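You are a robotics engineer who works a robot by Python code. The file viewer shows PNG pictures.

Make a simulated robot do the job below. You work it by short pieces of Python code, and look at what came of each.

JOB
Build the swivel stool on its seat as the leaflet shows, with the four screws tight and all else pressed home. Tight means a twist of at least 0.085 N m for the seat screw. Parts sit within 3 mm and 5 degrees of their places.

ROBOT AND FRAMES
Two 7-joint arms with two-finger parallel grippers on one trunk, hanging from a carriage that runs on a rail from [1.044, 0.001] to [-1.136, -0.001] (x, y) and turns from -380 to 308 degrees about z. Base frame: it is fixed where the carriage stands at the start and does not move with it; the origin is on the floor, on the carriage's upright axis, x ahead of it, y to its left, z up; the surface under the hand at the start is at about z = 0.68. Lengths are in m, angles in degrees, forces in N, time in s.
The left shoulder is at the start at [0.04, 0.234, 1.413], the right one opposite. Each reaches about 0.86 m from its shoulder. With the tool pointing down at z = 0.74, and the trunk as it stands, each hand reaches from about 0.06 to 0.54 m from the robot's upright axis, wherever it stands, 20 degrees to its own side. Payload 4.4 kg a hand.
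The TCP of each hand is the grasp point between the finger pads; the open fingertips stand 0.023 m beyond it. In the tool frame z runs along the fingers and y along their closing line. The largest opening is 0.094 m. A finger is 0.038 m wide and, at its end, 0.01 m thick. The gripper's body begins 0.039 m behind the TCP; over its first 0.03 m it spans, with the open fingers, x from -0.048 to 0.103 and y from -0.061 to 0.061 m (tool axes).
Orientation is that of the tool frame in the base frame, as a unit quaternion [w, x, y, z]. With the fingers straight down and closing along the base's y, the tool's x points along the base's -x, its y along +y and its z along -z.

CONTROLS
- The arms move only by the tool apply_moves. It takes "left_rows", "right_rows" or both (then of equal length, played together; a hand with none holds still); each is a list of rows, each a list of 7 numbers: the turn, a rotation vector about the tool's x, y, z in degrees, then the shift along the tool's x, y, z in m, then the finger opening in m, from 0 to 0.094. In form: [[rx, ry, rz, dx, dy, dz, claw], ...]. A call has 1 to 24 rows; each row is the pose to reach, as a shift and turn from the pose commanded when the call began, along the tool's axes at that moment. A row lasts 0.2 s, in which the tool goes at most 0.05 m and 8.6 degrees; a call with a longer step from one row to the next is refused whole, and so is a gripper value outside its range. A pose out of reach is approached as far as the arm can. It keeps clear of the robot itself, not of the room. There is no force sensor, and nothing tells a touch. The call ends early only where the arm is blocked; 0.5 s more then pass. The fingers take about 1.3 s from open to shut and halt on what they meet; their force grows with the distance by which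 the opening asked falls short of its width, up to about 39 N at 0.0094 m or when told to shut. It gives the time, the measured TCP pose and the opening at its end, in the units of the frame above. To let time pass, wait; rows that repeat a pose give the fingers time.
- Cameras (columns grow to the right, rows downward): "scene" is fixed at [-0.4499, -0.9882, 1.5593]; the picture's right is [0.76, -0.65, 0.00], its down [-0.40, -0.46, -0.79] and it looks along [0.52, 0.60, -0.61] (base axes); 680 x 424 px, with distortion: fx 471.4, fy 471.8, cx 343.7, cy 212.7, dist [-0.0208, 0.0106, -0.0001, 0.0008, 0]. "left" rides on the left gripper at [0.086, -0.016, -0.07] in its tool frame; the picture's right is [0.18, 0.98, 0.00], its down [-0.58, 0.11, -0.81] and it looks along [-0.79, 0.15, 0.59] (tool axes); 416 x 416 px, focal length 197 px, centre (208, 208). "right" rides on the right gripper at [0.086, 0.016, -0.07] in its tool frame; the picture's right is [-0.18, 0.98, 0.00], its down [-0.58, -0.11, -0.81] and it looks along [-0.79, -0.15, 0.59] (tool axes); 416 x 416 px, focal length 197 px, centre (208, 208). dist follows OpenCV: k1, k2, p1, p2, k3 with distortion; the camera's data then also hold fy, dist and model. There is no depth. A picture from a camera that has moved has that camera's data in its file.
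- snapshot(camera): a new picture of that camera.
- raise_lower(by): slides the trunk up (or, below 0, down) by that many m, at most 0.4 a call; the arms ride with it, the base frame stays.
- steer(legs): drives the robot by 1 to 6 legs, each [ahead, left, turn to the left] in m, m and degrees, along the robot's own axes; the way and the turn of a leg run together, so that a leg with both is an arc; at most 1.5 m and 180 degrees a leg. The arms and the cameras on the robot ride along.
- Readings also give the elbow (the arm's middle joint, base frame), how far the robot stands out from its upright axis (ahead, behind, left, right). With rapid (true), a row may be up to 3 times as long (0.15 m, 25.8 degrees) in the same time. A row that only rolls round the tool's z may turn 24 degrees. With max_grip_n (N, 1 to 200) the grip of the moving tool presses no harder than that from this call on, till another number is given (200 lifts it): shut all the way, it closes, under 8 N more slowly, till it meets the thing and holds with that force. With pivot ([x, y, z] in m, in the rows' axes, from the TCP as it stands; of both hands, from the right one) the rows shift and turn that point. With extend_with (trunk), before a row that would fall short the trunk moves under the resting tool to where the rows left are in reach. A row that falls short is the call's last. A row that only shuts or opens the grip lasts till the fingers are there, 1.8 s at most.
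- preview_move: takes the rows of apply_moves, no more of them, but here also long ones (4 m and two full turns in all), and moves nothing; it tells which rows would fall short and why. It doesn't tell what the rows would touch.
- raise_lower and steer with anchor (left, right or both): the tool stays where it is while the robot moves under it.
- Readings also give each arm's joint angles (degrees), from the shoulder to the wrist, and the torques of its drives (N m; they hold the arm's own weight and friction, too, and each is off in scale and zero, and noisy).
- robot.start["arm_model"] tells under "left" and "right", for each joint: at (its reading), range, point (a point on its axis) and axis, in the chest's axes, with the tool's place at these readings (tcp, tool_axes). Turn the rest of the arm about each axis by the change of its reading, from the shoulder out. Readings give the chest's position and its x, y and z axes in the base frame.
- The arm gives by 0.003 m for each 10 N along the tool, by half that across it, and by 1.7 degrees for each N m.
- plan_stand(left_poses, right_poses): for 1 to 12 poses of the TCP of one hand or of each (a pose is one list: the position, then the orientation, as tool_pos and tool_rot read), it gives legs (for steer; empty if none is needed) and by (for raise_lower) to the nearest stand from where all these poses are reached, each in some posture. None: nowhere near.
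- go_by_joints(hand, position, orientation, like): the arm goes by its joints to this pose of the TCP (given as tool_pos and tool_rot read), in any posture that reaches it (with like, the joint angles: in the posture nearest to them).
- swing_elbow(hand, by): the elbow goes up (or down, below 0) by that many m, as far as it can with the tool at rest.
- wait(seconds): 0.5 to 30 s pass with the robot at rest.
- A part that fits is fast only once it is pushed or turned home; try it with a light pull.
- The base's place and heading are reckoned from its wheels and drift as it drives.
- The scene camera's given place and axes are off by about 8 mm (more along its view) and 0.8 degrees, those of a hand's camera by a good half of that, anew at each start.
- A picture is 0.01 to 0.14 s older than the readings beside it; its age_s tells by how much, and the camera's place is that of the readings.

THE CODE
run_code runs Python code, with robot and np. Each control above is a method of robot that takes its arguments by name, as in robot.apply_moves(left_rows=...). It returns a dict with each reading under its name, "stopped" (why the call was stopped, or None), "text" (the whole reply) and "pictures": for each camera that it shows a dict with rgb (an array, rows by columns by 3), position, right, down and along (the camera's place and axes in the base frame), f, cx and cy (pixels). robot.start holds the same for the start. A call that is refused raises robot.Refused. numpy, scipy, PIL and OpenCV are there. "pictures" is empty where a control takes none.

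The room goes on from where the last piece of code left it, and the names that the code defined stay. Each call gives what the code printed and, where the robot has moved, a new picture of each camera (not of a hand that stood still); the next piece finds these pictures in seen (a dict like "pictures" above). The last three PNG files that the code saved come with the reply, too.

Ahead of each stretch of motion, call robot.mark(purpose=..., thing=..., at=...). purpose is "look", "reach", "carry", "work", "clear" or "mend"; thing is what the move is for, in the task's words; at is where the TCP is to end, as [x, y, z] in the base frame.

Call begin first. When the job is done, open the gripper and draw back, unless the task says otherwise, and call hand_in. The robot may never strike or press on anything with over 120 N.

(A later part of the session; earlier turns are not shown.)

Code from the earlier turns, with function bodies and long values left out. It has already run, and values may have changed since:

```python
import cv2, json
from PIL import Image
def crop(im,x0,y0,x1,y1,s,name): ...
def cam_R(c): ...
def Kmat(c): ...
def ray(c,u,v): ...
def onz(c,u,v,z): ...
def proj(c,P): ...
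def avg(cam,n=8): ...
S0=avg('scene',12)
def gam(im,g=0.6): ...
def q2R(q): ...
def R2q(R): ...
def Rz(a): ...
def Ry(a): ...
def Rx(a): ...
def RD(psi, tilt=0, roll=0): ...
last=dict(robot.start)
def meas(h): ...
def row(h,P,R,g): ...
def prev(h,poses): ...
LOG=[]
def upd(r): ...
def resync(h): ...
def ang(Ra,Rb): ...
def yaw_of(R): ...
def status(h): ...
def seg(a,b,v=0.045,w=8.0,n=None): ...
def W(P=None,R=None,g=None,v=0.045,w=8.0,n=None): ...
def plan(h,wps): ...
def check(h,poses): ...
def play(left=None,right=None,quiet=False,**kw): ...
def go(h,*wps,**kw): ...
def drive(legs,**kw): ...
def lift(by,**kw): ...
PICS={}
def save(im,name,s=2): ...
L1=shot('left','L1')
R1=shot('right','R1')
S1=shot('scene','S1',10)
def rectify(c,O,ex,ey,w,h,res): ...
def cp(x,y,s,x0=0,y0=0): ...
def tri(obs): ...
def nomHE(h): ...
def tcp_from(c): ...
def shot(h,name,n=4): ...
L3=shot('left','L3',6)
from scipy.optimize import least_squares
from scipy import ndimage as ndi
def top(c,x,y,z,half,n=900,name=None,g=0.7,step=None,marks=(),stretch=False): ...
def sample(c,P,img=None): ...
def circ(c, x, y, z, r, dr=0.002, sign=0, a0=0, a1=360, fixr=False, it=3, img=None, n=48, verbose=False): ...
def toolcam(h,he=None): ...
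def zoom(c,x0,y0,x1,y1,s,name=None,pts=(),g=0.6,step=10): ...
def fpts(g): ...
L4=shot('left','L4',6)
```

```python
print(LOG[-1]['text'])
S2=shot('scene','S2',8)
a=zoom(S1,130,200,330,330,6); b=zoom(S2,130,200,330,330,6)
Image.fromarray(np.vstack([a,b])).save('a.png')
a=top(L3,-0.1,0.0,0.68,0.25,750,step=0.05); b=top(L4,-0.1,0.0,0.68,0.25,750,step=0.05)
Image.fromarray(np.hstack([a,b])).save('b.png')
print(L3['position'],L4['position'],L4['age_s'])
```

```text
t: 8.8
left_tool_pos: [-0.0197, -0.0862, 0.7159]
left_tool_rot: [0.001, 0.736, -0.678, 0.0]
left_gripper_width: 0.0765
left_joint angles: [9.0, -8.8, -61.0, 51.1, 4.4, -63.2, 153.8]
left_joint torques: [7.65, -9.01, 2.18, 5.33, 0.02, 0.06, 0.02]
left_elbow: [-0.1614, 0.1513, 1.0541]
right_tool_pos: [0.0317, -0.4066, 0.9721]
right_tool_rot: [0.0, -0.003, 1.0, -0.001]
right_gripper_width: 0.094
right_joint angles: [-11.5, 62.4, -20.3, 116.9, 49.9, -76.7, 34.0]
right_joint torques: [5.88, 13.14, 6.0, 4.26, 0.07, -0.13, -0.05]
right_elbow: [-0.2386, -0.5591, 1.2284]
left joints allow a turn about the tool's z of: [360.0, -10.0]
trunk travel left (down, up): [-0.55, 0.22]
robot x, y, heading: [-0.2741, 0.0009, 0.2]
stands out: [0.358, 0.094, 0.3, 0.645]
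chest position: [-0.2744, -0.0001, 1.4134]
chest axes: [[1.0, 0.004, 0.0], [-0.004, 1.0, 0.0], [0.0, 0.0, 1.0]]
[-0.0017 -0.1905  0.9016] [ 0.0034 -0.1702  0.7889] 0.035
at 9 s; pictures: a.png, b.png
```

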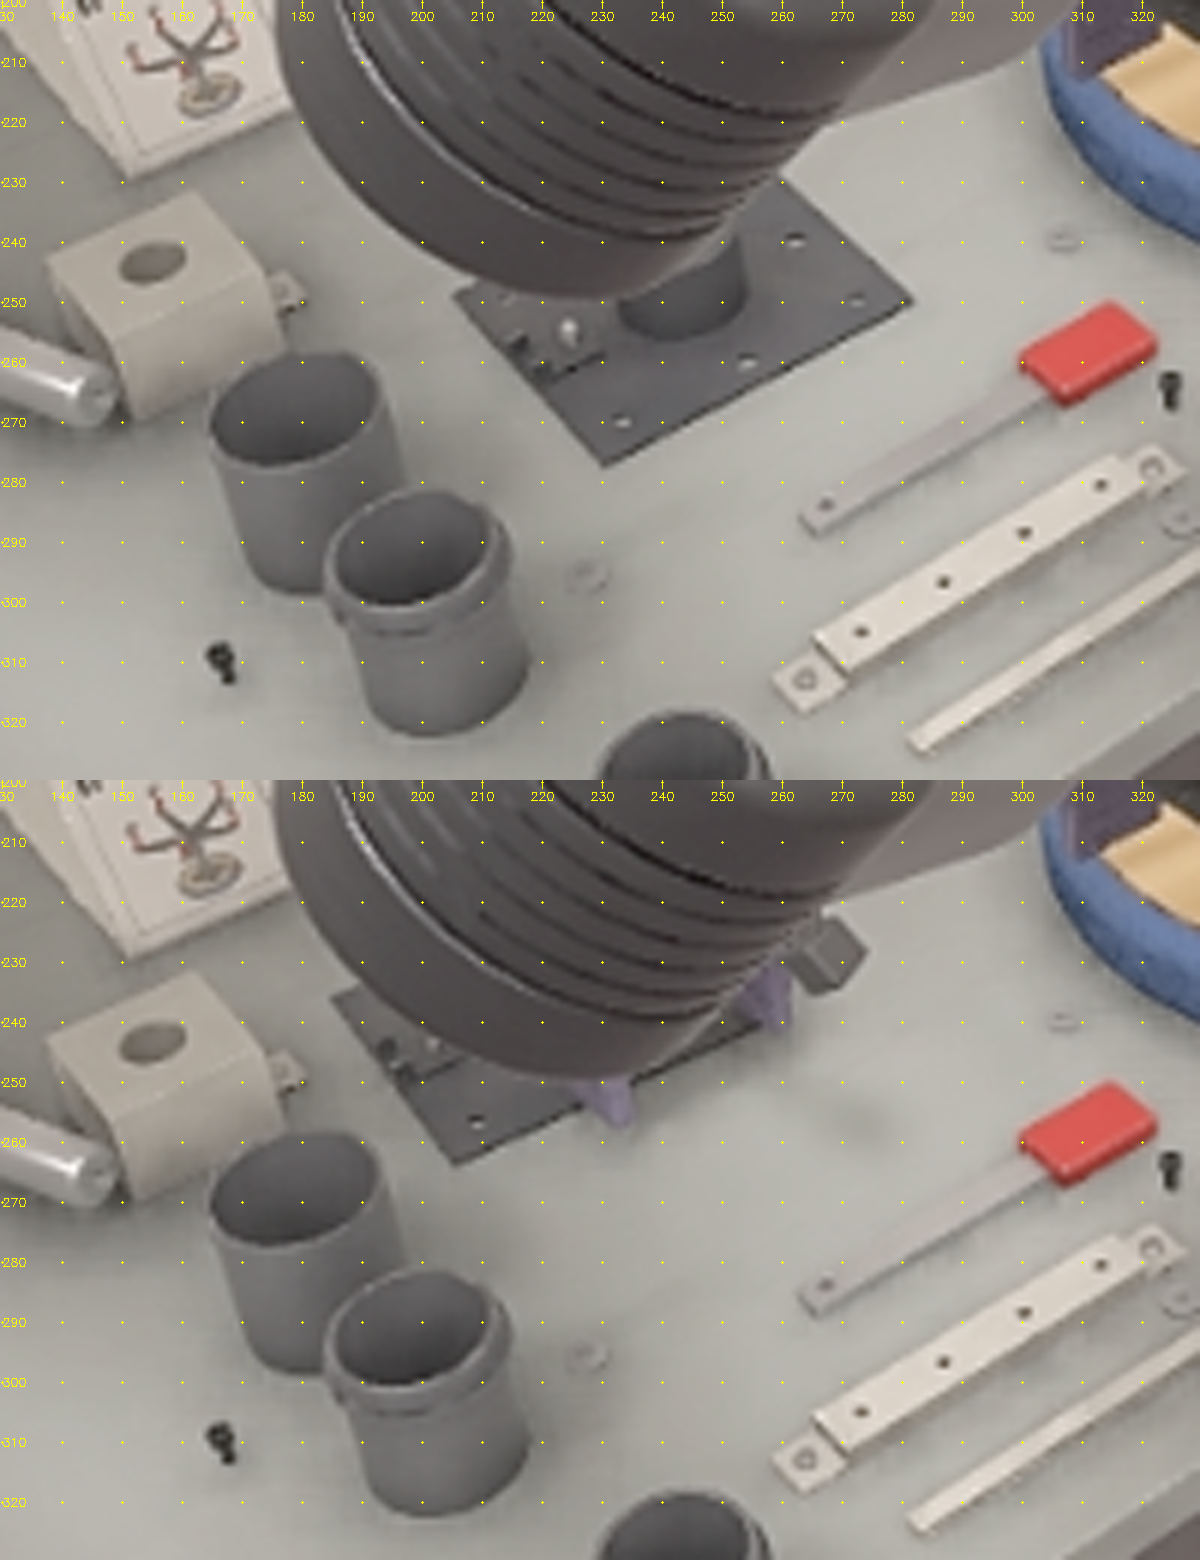

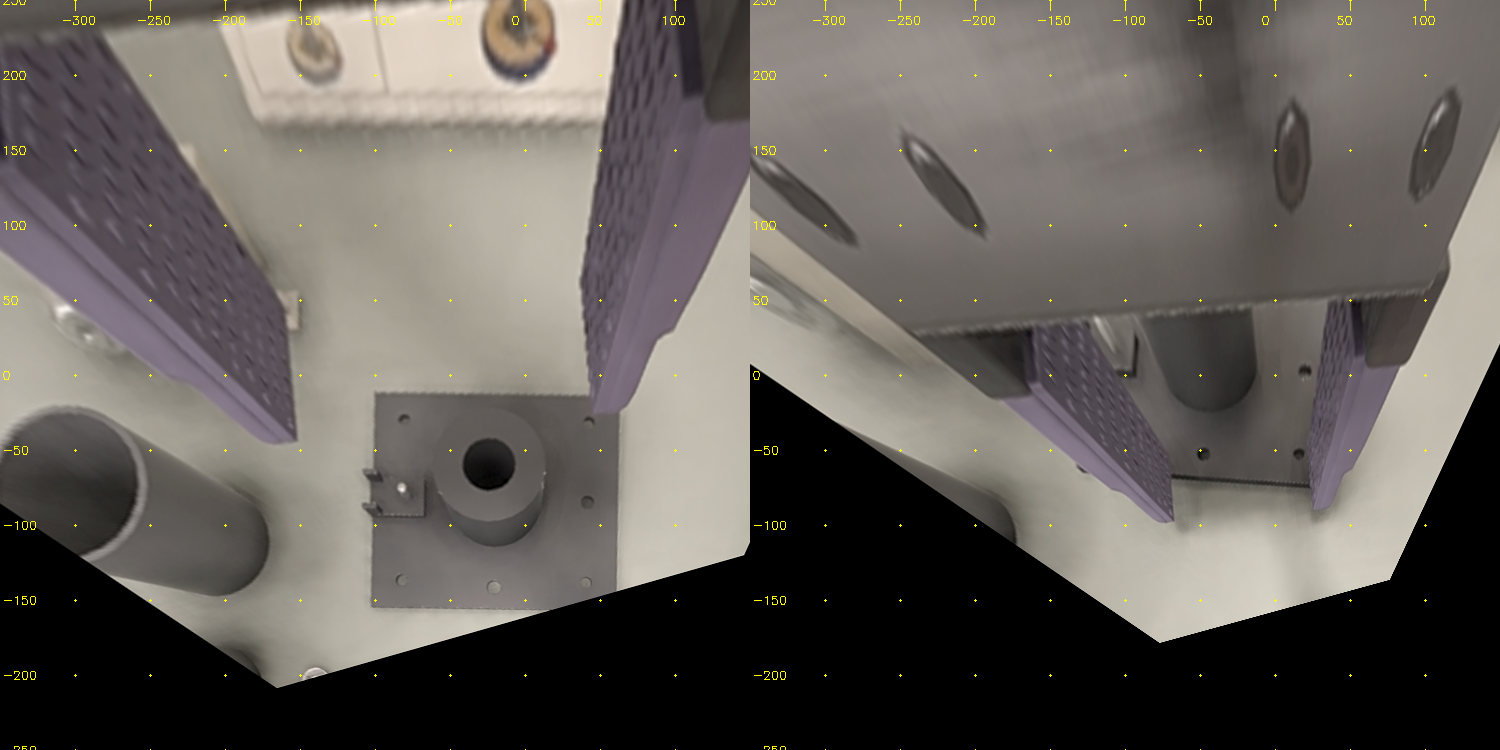

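```python
robot.mark(purpose='mend',thing='plate',at=[-0.041,-0.002,0.718])
pl=plan('left',[W([-0.039,-0.052,0.724],RD(91),0.078,v=0.03),W([-0.0398,0.0,0.717],v=0.02)]); print(check('left',pl))
play(left=pl)
L5=shot('left','L5',6); save(gam(L5['rgb'][0:260]),'a.png',3)
top(L5,-0.04,0.0,0.6855,0.11,1100,'b.png')
```

```text
every row is in reach
left t 10.6 P [-4.090e-02 -3.000e-04  7.174e-01] err mm [-1.1 -0.3  0.4] rot err [-0.08  0.08  0.05] g 0.0788
   q [4.8, 5.4, -62.5, 68.2, 7.5, -65.7, 150.2] tau [7.11, -5.88, 2.57, 4.94, 0.06, 0.18, -0.06] elbow [-0.1918, 0.2402, 1.0385]
L5 cam-derived TCP - cmd [-1.2  0.1 -0.5] [-0.17  0.04  0.16]
at 11 s; pictures: scene, left, a.png, b.png
```

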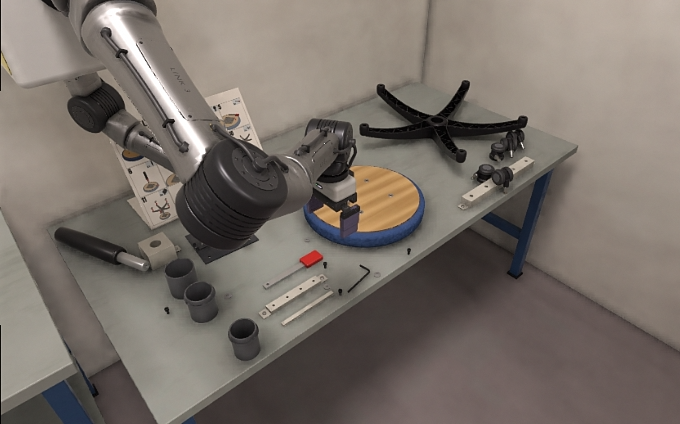

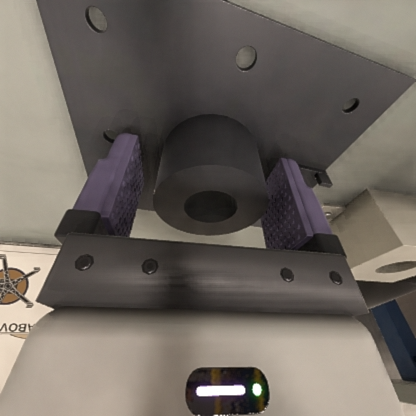

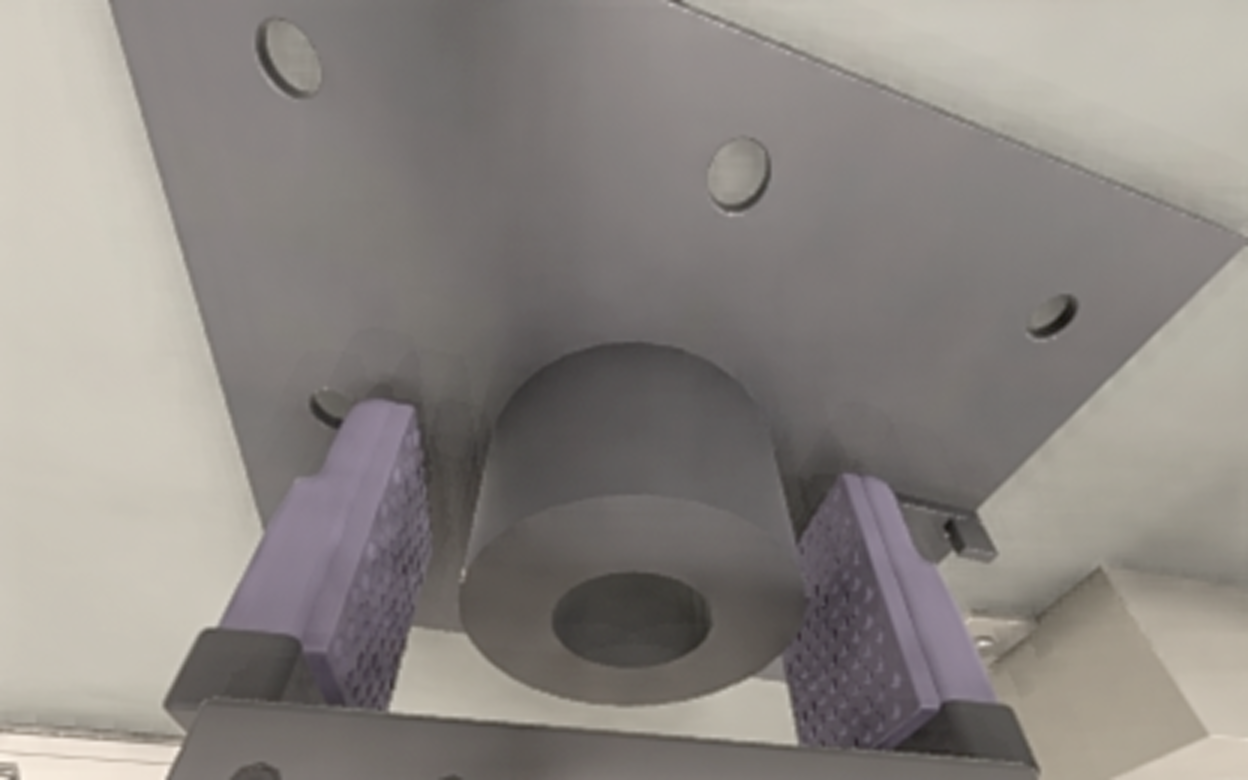

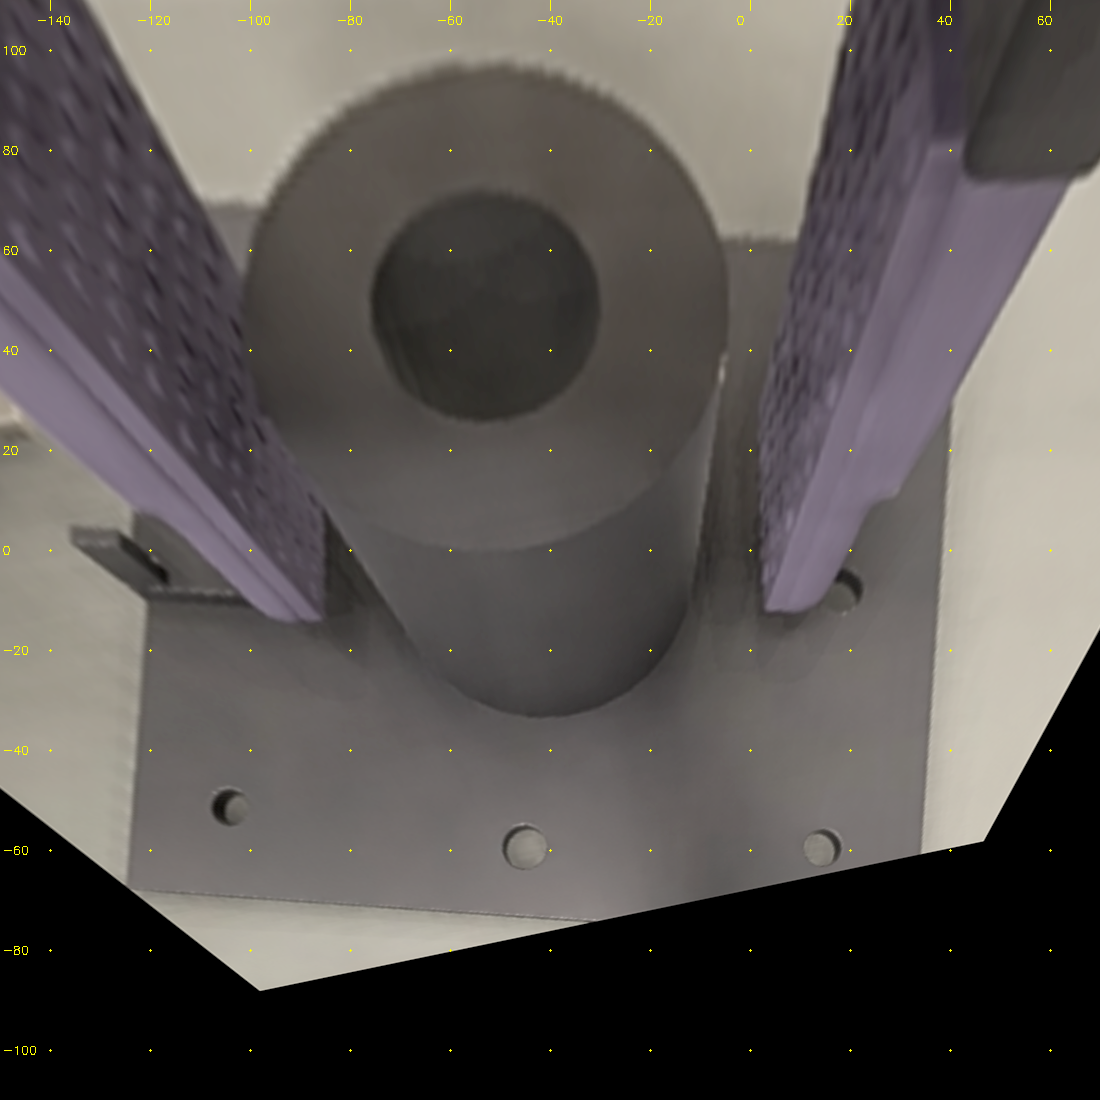

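```python
robot.mark(purpose='reach',thing='plate',at=[-0.041,-0.002,0.717])
go('left',W([-0.0398,-0.002,0.717],g=0.062,n=2),W(g=0.045,n=1))
L6=shot('left','L6',4)
if last['left_gripper_width']>0.055:
    robot.mark(purpose='carry',thing='plate',at=[0.347,-0.175,0.765])
    go('left',W([-0.0398,-0.002,0.74],n=1),W([-0.03,0.0,0.85]))
    L7=shot('left','L7',6); save(gam(L7['rgb'][0:260]),'a.png',3)
```

```text
left t 11.9 P [-0.0404 -0.0015  0.7175] err mm [-0.6  0.5  0.5] rot err [-0.08  0.08 -0.03] g 0.0597
   q [4.8, 5.2, -62.5, 68.3, 7.4, -66.0, 150.2] tau [7.26, -6.77, 3.08, 5.4, 0.1, 0.57, 0.01] elbow [-0.1913, 0.2407, 1.0413]
L6 cam-derived TCP - cmd [-1.3  0.9  0.5] [-0.09  0.02  0.12]
left t 13.9 P [-0.0311  0.0036  0.8504] err mm [-1.1  3.6  0.4] rot err [-0.08  0.08  0.05] g 0.0597
   q [3.9, 11.7, -60.5, 98.4, 9.2, -90.0, 151.6] tau [8.0, -5.62, 4.27, 8.38, 0.11, 0.22, -0.09] elbow [-0.1955, 0.2839, 1.0428]
L7 cam-derived TCP - cmd [-1.6  2.5  1.2] [-0.16  0.17  0.23]
at 14 s; pictures: scene, left, a.png
```

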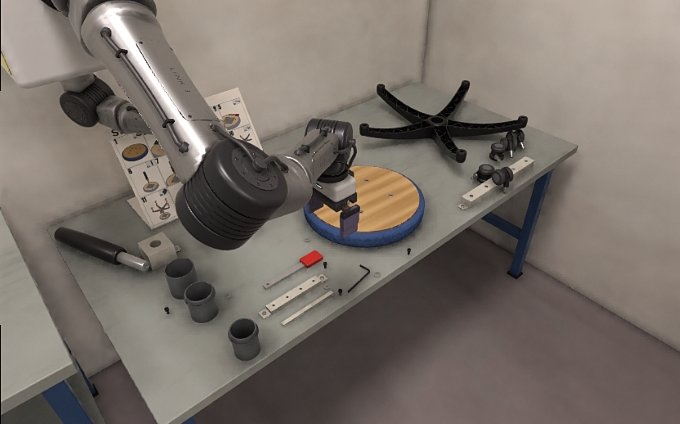

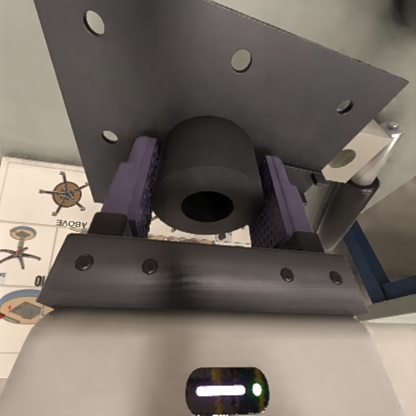

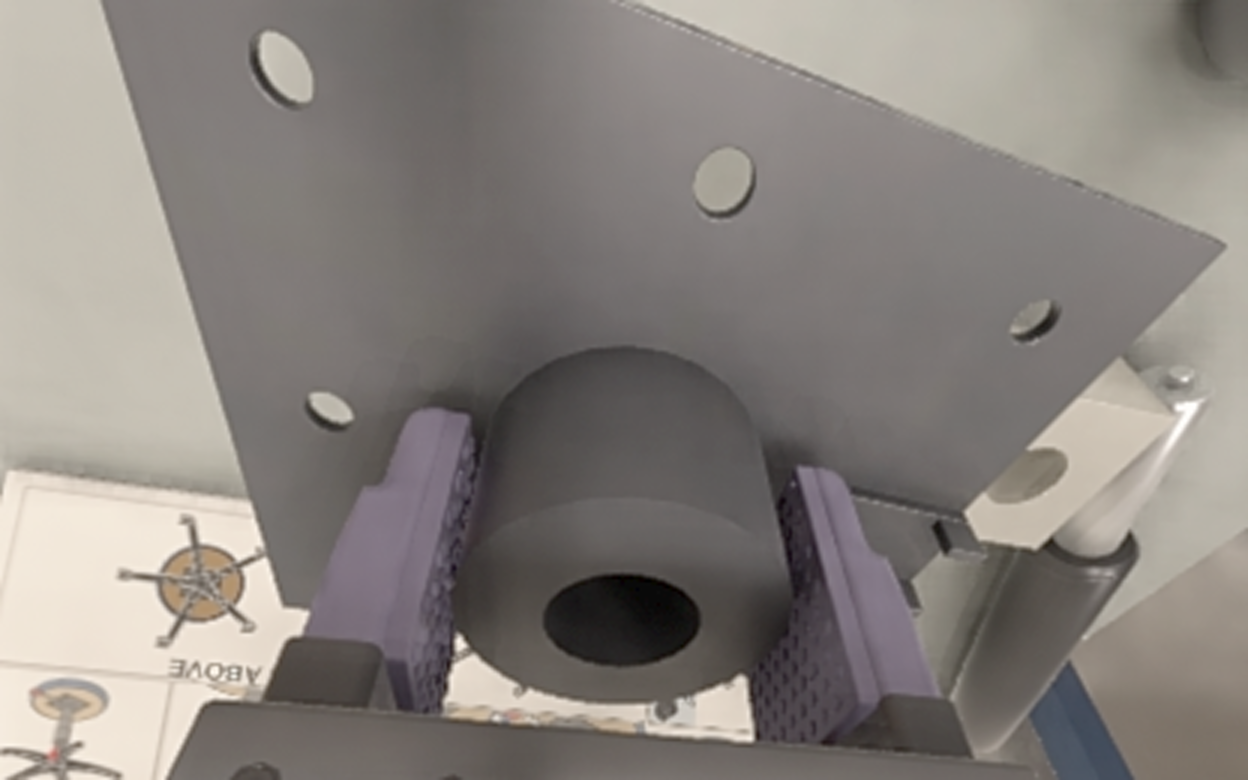

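```python
print(last['stands out'])
drive([[0.394,0,0],[0,0,-80]])
L8=shot('left','L8',6); R2=shot('right','R2',6); S3=shot('scene','S3',8)
```

```text
[0.358, 0.094, 0.354, 0.645]
t: 19.6
left_tool_pos: [0.1599, -0.2394, 0.8512]
left_tool_rot: [-0.001, -0.093, 0.996, -0.001]
left_gripper_width: 0.0597
left_joint angles: [3.9, 11.6, -60.5, 98.3, 9.1, -90.0, 151.6]
left_joint torques: [8.41, -5.18, 3.93, 8.66, 0.05, 0.1, -0.04]
left_elbow: [0.4102, -0.0328, 1.0461]
right_tool_pos: [-0.2315, -0.3679, 0.9716]
right_tool_rot: [0.0, 0.643, 0.765, 0.0]
right_gripper_width: 0.094
right_joint angles: [-11.5, 62.4, -20.3, 116.9, 49.9, -76.6, 34.0]
right_joint torques: [6.26, 12.46, 5.92, 4.25, -0.02, -0.22, -0.05]
right_elbow: [-0.4286, -0.13, 1.2303]
trunk travel left (down, up): [-0.55, 0.22]
robot x, y, heading: [0.1164, 0.0027, -80.0]
stands out: [0.357, 0.094, 0.353, 0.645]
chest position: [0.1172, 0.0001, 1.4123]
chest axes: [[0.1712, -0.9852, -0.0003], [0.9852, 0.1712, -0.0002], [0.0002, -0.0003, 1.0]]
L8 cam-derived TCP - cmd [-1.6  0.2 -1. ] [0.1  0.06 0.06]
R2 cam-derived TCP - cmd [-0.7 -1.8  0.3] [ 0.04 -0.01 -0.03]
at 20 s; pictures: scene, right, left
```

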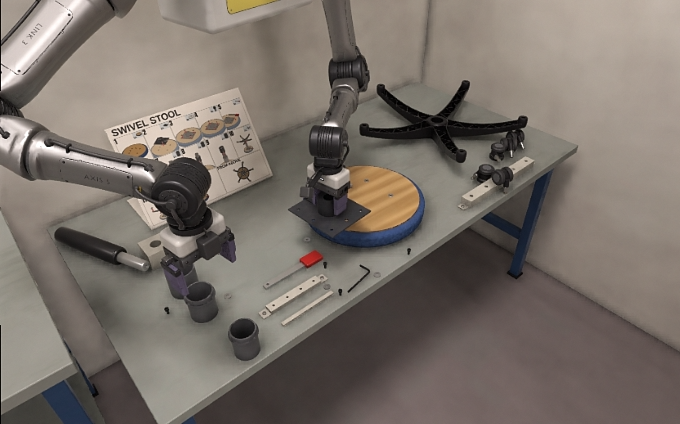

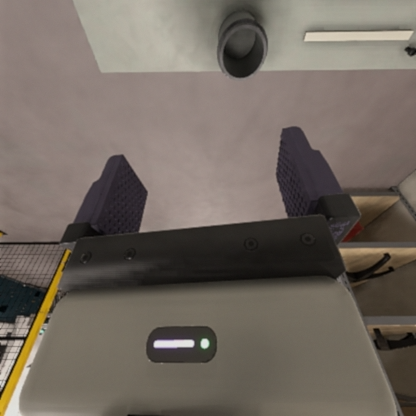

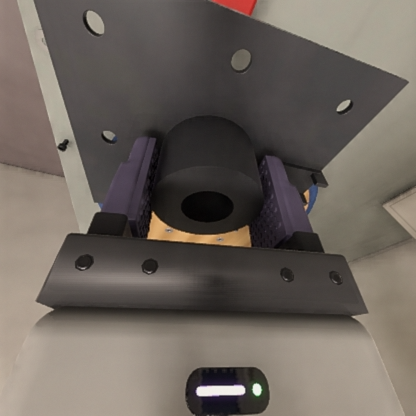

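```python
def montage(ims,cols,name):
    h=max(i.shape[0] for i in ims);w=max(i.shape[1] for i in ims)
    rows=-(-len(ims)//cols); M=np.zeros((rows*h,cols*w,3),np.uint8)
    for k,i in enumerate(ims): M[k//cols*h:k//cols*h+i.shape[0],k%cols*w:k%cols*w+i.shape[1]]=i
    Image.fromarray(M).save(name)
def edgefit(c,x,y,z,r,dr=0.0015,mode='outer',it=3,n=48,a0=0,a1=360,fixr=False):
    # like circ, but takes the outermost (or innermost) clear edge
    th=np.radians(np.linspace(a0,a1,n,endpoint=False))
    for i in range(it):
        rr=r+np.linspace(-dr,dr,61)
        P=np.stack([x+np.outer(np.cos(th),rr),y+np.outer(np.sin(th),rr),np.full((n,61),z)],-1)
        I=sample(c,P); G=np.abs(np.gradient(ndi.gaussian_filter1d(I,1.5,axis=1,mode='nearest'),axis=1))
        re=[];ww=[]
        for g in G:
            pk=[k for k in range(1,60) if g[k]>=g[k-1] and g[k]>g[k+1] and g[k]>0.35*g.max()] or [int(np.clip(g.argmax(),1,59))]
            k=pk[-1] if mode=='outer' else pk[0]
            re.append(rr[k]+np.clip(0.5*(g[k-1]-g[k+1])/(g[k-1]-2*g[k]+g[k+1]-1e-9),-1,1)*(rr[1]-rr[0])); ww.append(g[k])
        re=np.array(re);ww=np.clip(np.array(ww)/np.percentile(ww,50),0,1)
        ex,ey=x+re*np.cos(th),y+re*np.sin(th)
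        s=least_squares(lambda p:(np.hypot(ex-p[0],ey-p[1])-(r if fixr else p[2]))*1000*ww,[x,y,r],loss='cauchy',f_scale=0.12,x_scale=1e-3); x,y=s.x[:2]
        if not fixr: r=s.x[2]
    return np.array([x,y,r,np.median(np.abs(s.fun))])
OBS={}
def holes(name,z,d,half=0.008,fit=edgefit,**kw):
    c=PICS[name]; ims=[]
    for k,(x,y,r) in d.items():
        f=fit(c,x,y,z,r,**kw); print(name,k,(f*[1000,1000,1000,1]).round(2))
        OBS[(name,k)]=proj(c,[f[0],f[1],z])[0]
        im=top(c,f[0],f[1],z,half,280,marks=[f],stretch=True); cv2.putText(im,name+' '+k,(90,270),0,0.6,(0,255,0),1); ims.append(im)
    return ims
ims=holes('L3',0.683,dict(a_pp=(0.0398,-0.1385,0.0036),a_A=(-0.0206,-0.1418,0.0045),a_mp=(-0.0812,-0.137,0.0036),a_B=(0.0408,-0.0858,0.0045),a_mm=(-0.0797,-0.0314,0.0036)))
ims+=holes('L4',0.684,dict(b_pp=(0.0152,-0.0568,0.0036),b_A=(-0.0458,-0.057,0.0045),b_B=(0.0192,-0.0038,0.0045)))
ims+=holes('L5',0.6855,dict(b_pp=(0.0144,-0.0594,0.0036),b_A=(-0.045,-0.0593,0.0045),b_mp=(-0.104,-0.0513,0.0036)))
d={}
for k,uv,r in(('h_pp',(93.5,22.5),0.0036),('h_A',(241,60),0.0045),('h_mp',(344.5,106),0.0036),('h_B',(109.5,136.5),0.0045)):
    X=onz(L8,*uv,0.8185); d[k]=(X[0],X[1],r)
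ims+=holes('L8',0.8185,d)
montage(ims,5,'a.png')
zoom(S3,280,165,420,245,10,'b.png')
```

```text
L3 a_pp [ 4.0070e+01 -1.3849e+02  3.6900e+00  1.1000e-01]
L3 a_A [-2.1200e+01 -1.4213e+02  4.6000e+00  8.0000e-02]
L3 a_mp [ -81.56 -136.96    3.76    0.15]
L3 a_B [ 4.074e+01 -8.611e+01  4.440e+00  8.000e-02]
L3 a_mm [-79.48 -31.93   3.82   0.08]
L4 b_pp [ 15.25 -56.77   3.62   0.1 ]
L4 b_A [-46.03 -56.81   4.2    0.06]
L4 b_B [19.16 -3.56  4.14  0.11]
L5 b_pp [ 14.47 -59.49   3.73   0.08]
L5 b_A [-4.520e+01 -5.947e+01  4.470e+00  5.000e-02]
L5 b_mp [-1.0385e+02 -5.1220e+01  3.9200e+00  6.0000e-02]
L8 h_pp [ 1.1055e+02 -3.0496e+02  3.7000e+00  6.0000e-02]
L8 h_A [ 1.0078e+02 -2.4627e+02  4.3100e+00  6.0000e-02]
L8 h_mp [ 9.8910e+01 -1.8717e+02  3.6300e+00  7.0000e-02]
L8 h_B [ 1.6169e+02 -3.0007e+02  4.3300e+00  5.0000e-02]
at 20 s; pictures: a.png, b.png
```

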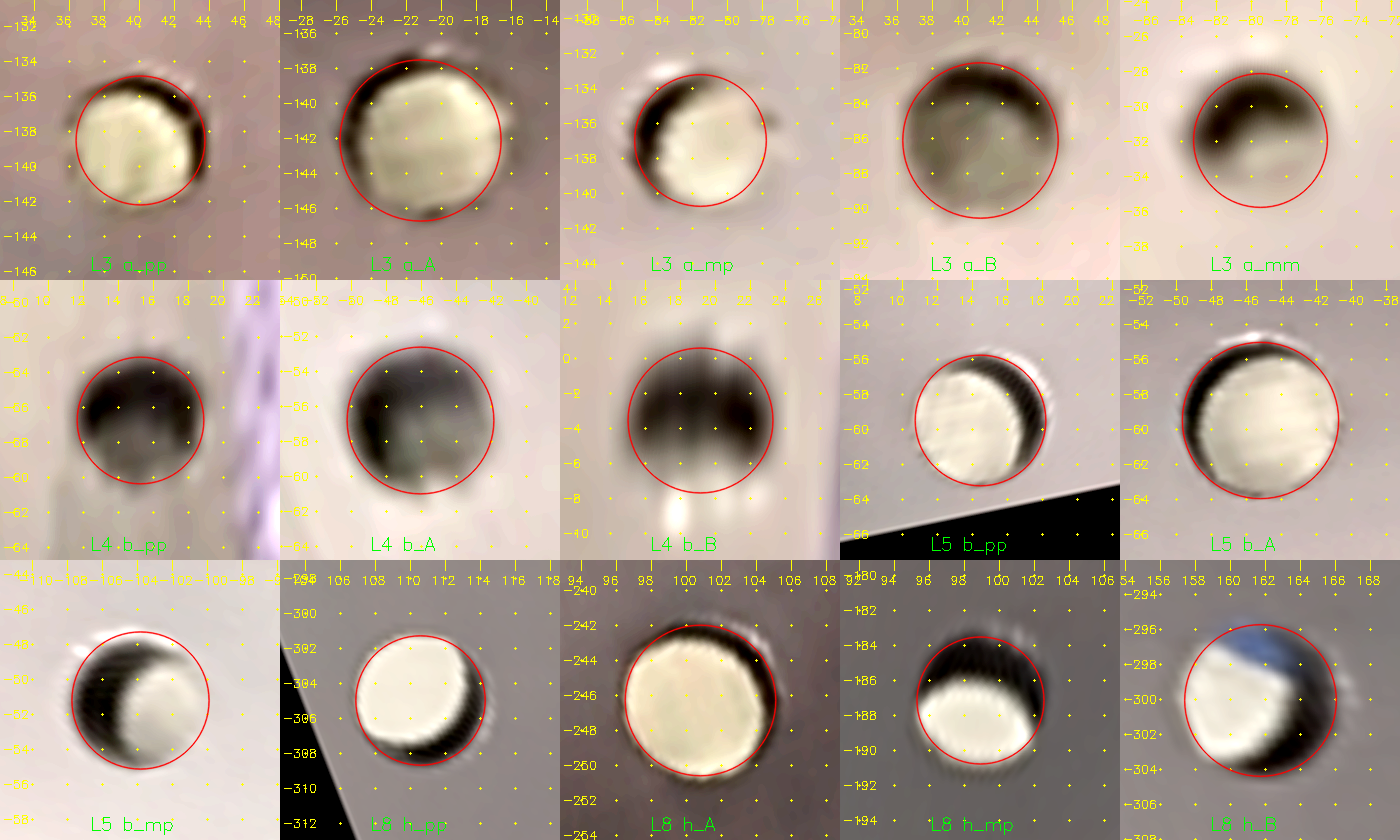

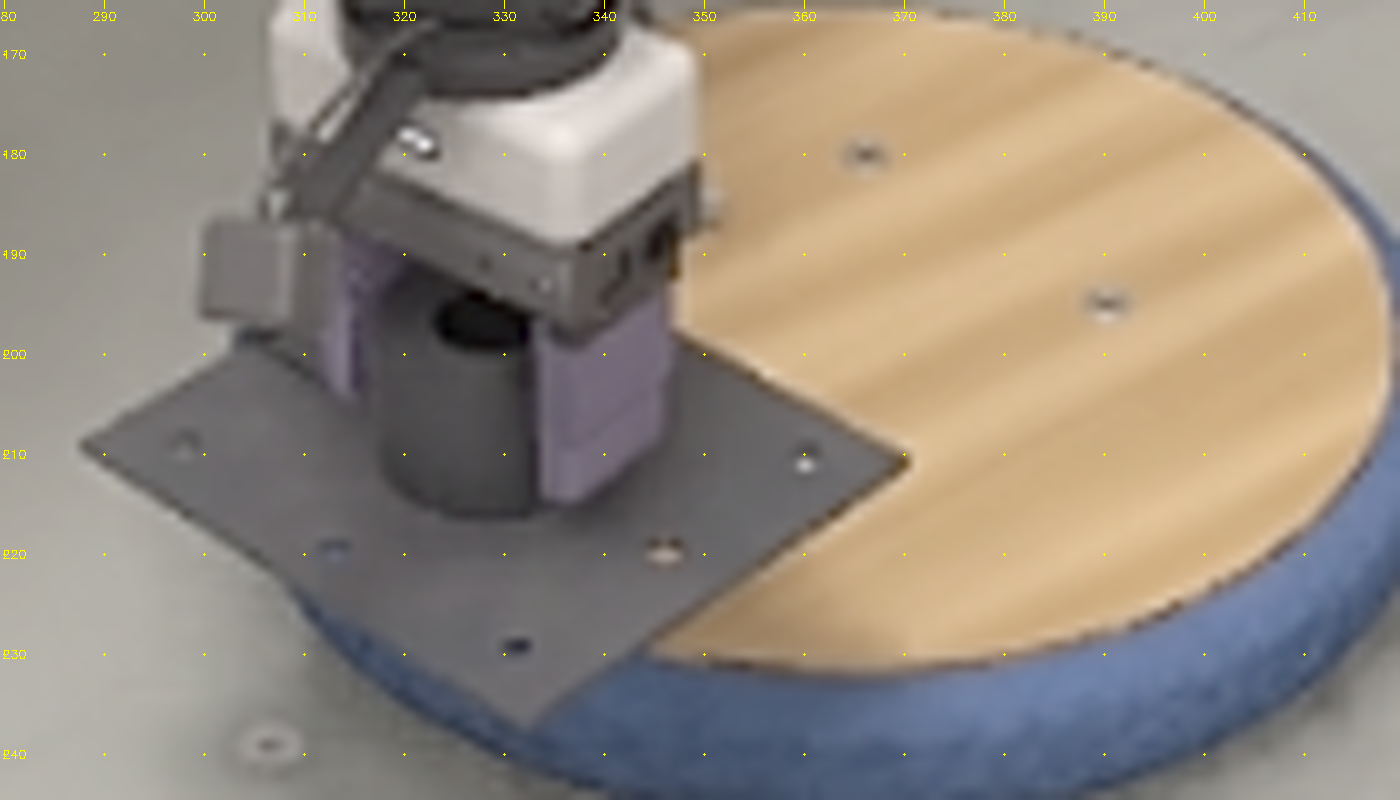

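```python
np.set_printoptions(suppress=True,linewidth=160)
S0['hand']='scene'; PICS['S0']=S0
def blob(c,u,v,rad=2.0,sign=-1):
    # sub-pixel centre of a small dark (or bright) spot
    I=c['rgb'].astype(float).mean(2); L=-sign*ndi.gaussian_laplace(I,rad/1.414)
    x0,y0=int(round(u))-6,int(round(v))-6
    ys,xs=np.mgrid[v-1.5:v+1.5:0.05,u-1.5:u+1.5:0.05]
    Z=ndi.map_coordinates(L,[ys,xs],order=3,mode='nearest'); k=np.unravel_index(Z.argmax(),Z.shape)
    return np.array([xs[k],ys[k]])
SIG={}
def add(name,k,uv,s=0.3): OBS[(name,k)]=np.array(uv,float); SIG[(name,k)]=s
auto={'S0':dict(i1=(366,180),i2=(390,195),i3=(360,211.5),i4=(336,195.5),bh1=(273.3,305),bh2=(287,296.7),bh3=(300.3,288.3),bh4=(313.2,280.5),ch1=(471.2,195.3),ch2=(486,186),lh=(267.3,283.7)),
'L1':dict(i3=cp(342,723,6),i4=cp(786,793,6),i1=cp(830,1110,6)),
'R0':dict(i2=cp(858,619,6,190),i1=cp(1305,541,6,190),ch1=cp(335,1128,6,190),ch2=cp(340,1230,6,190)),
'R1':dict(i4=cp(1027,1000,6,190),bh4=cp(504,233,6,190))}
ims=[]
for nm,d in auto.items():
    for k,uv in d.items():
        b=blob(PICS[nm],*uv,1.5 if nm=='S0' else 2); add(nm,k,b,0.25 if nm=='S0' else 0.3)
        x,y=int(b[0]),int(b[1]); im=zoom(PICS[nm],x-7,y-7,x+8,y+8,12,pts=[b],step=100); cv2.putText(im,nm+k,(5,170),0,0.5,(0,255,0),1); ims.append(im)
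montage(ims,7,'a.png')
zoom(S0,200,220,420,330,7,'b.png')
zoom(R2,200,0,416,100,7,'c.png')
```

```text
at 20 s; pictures: a.png, b.png, c.png
```

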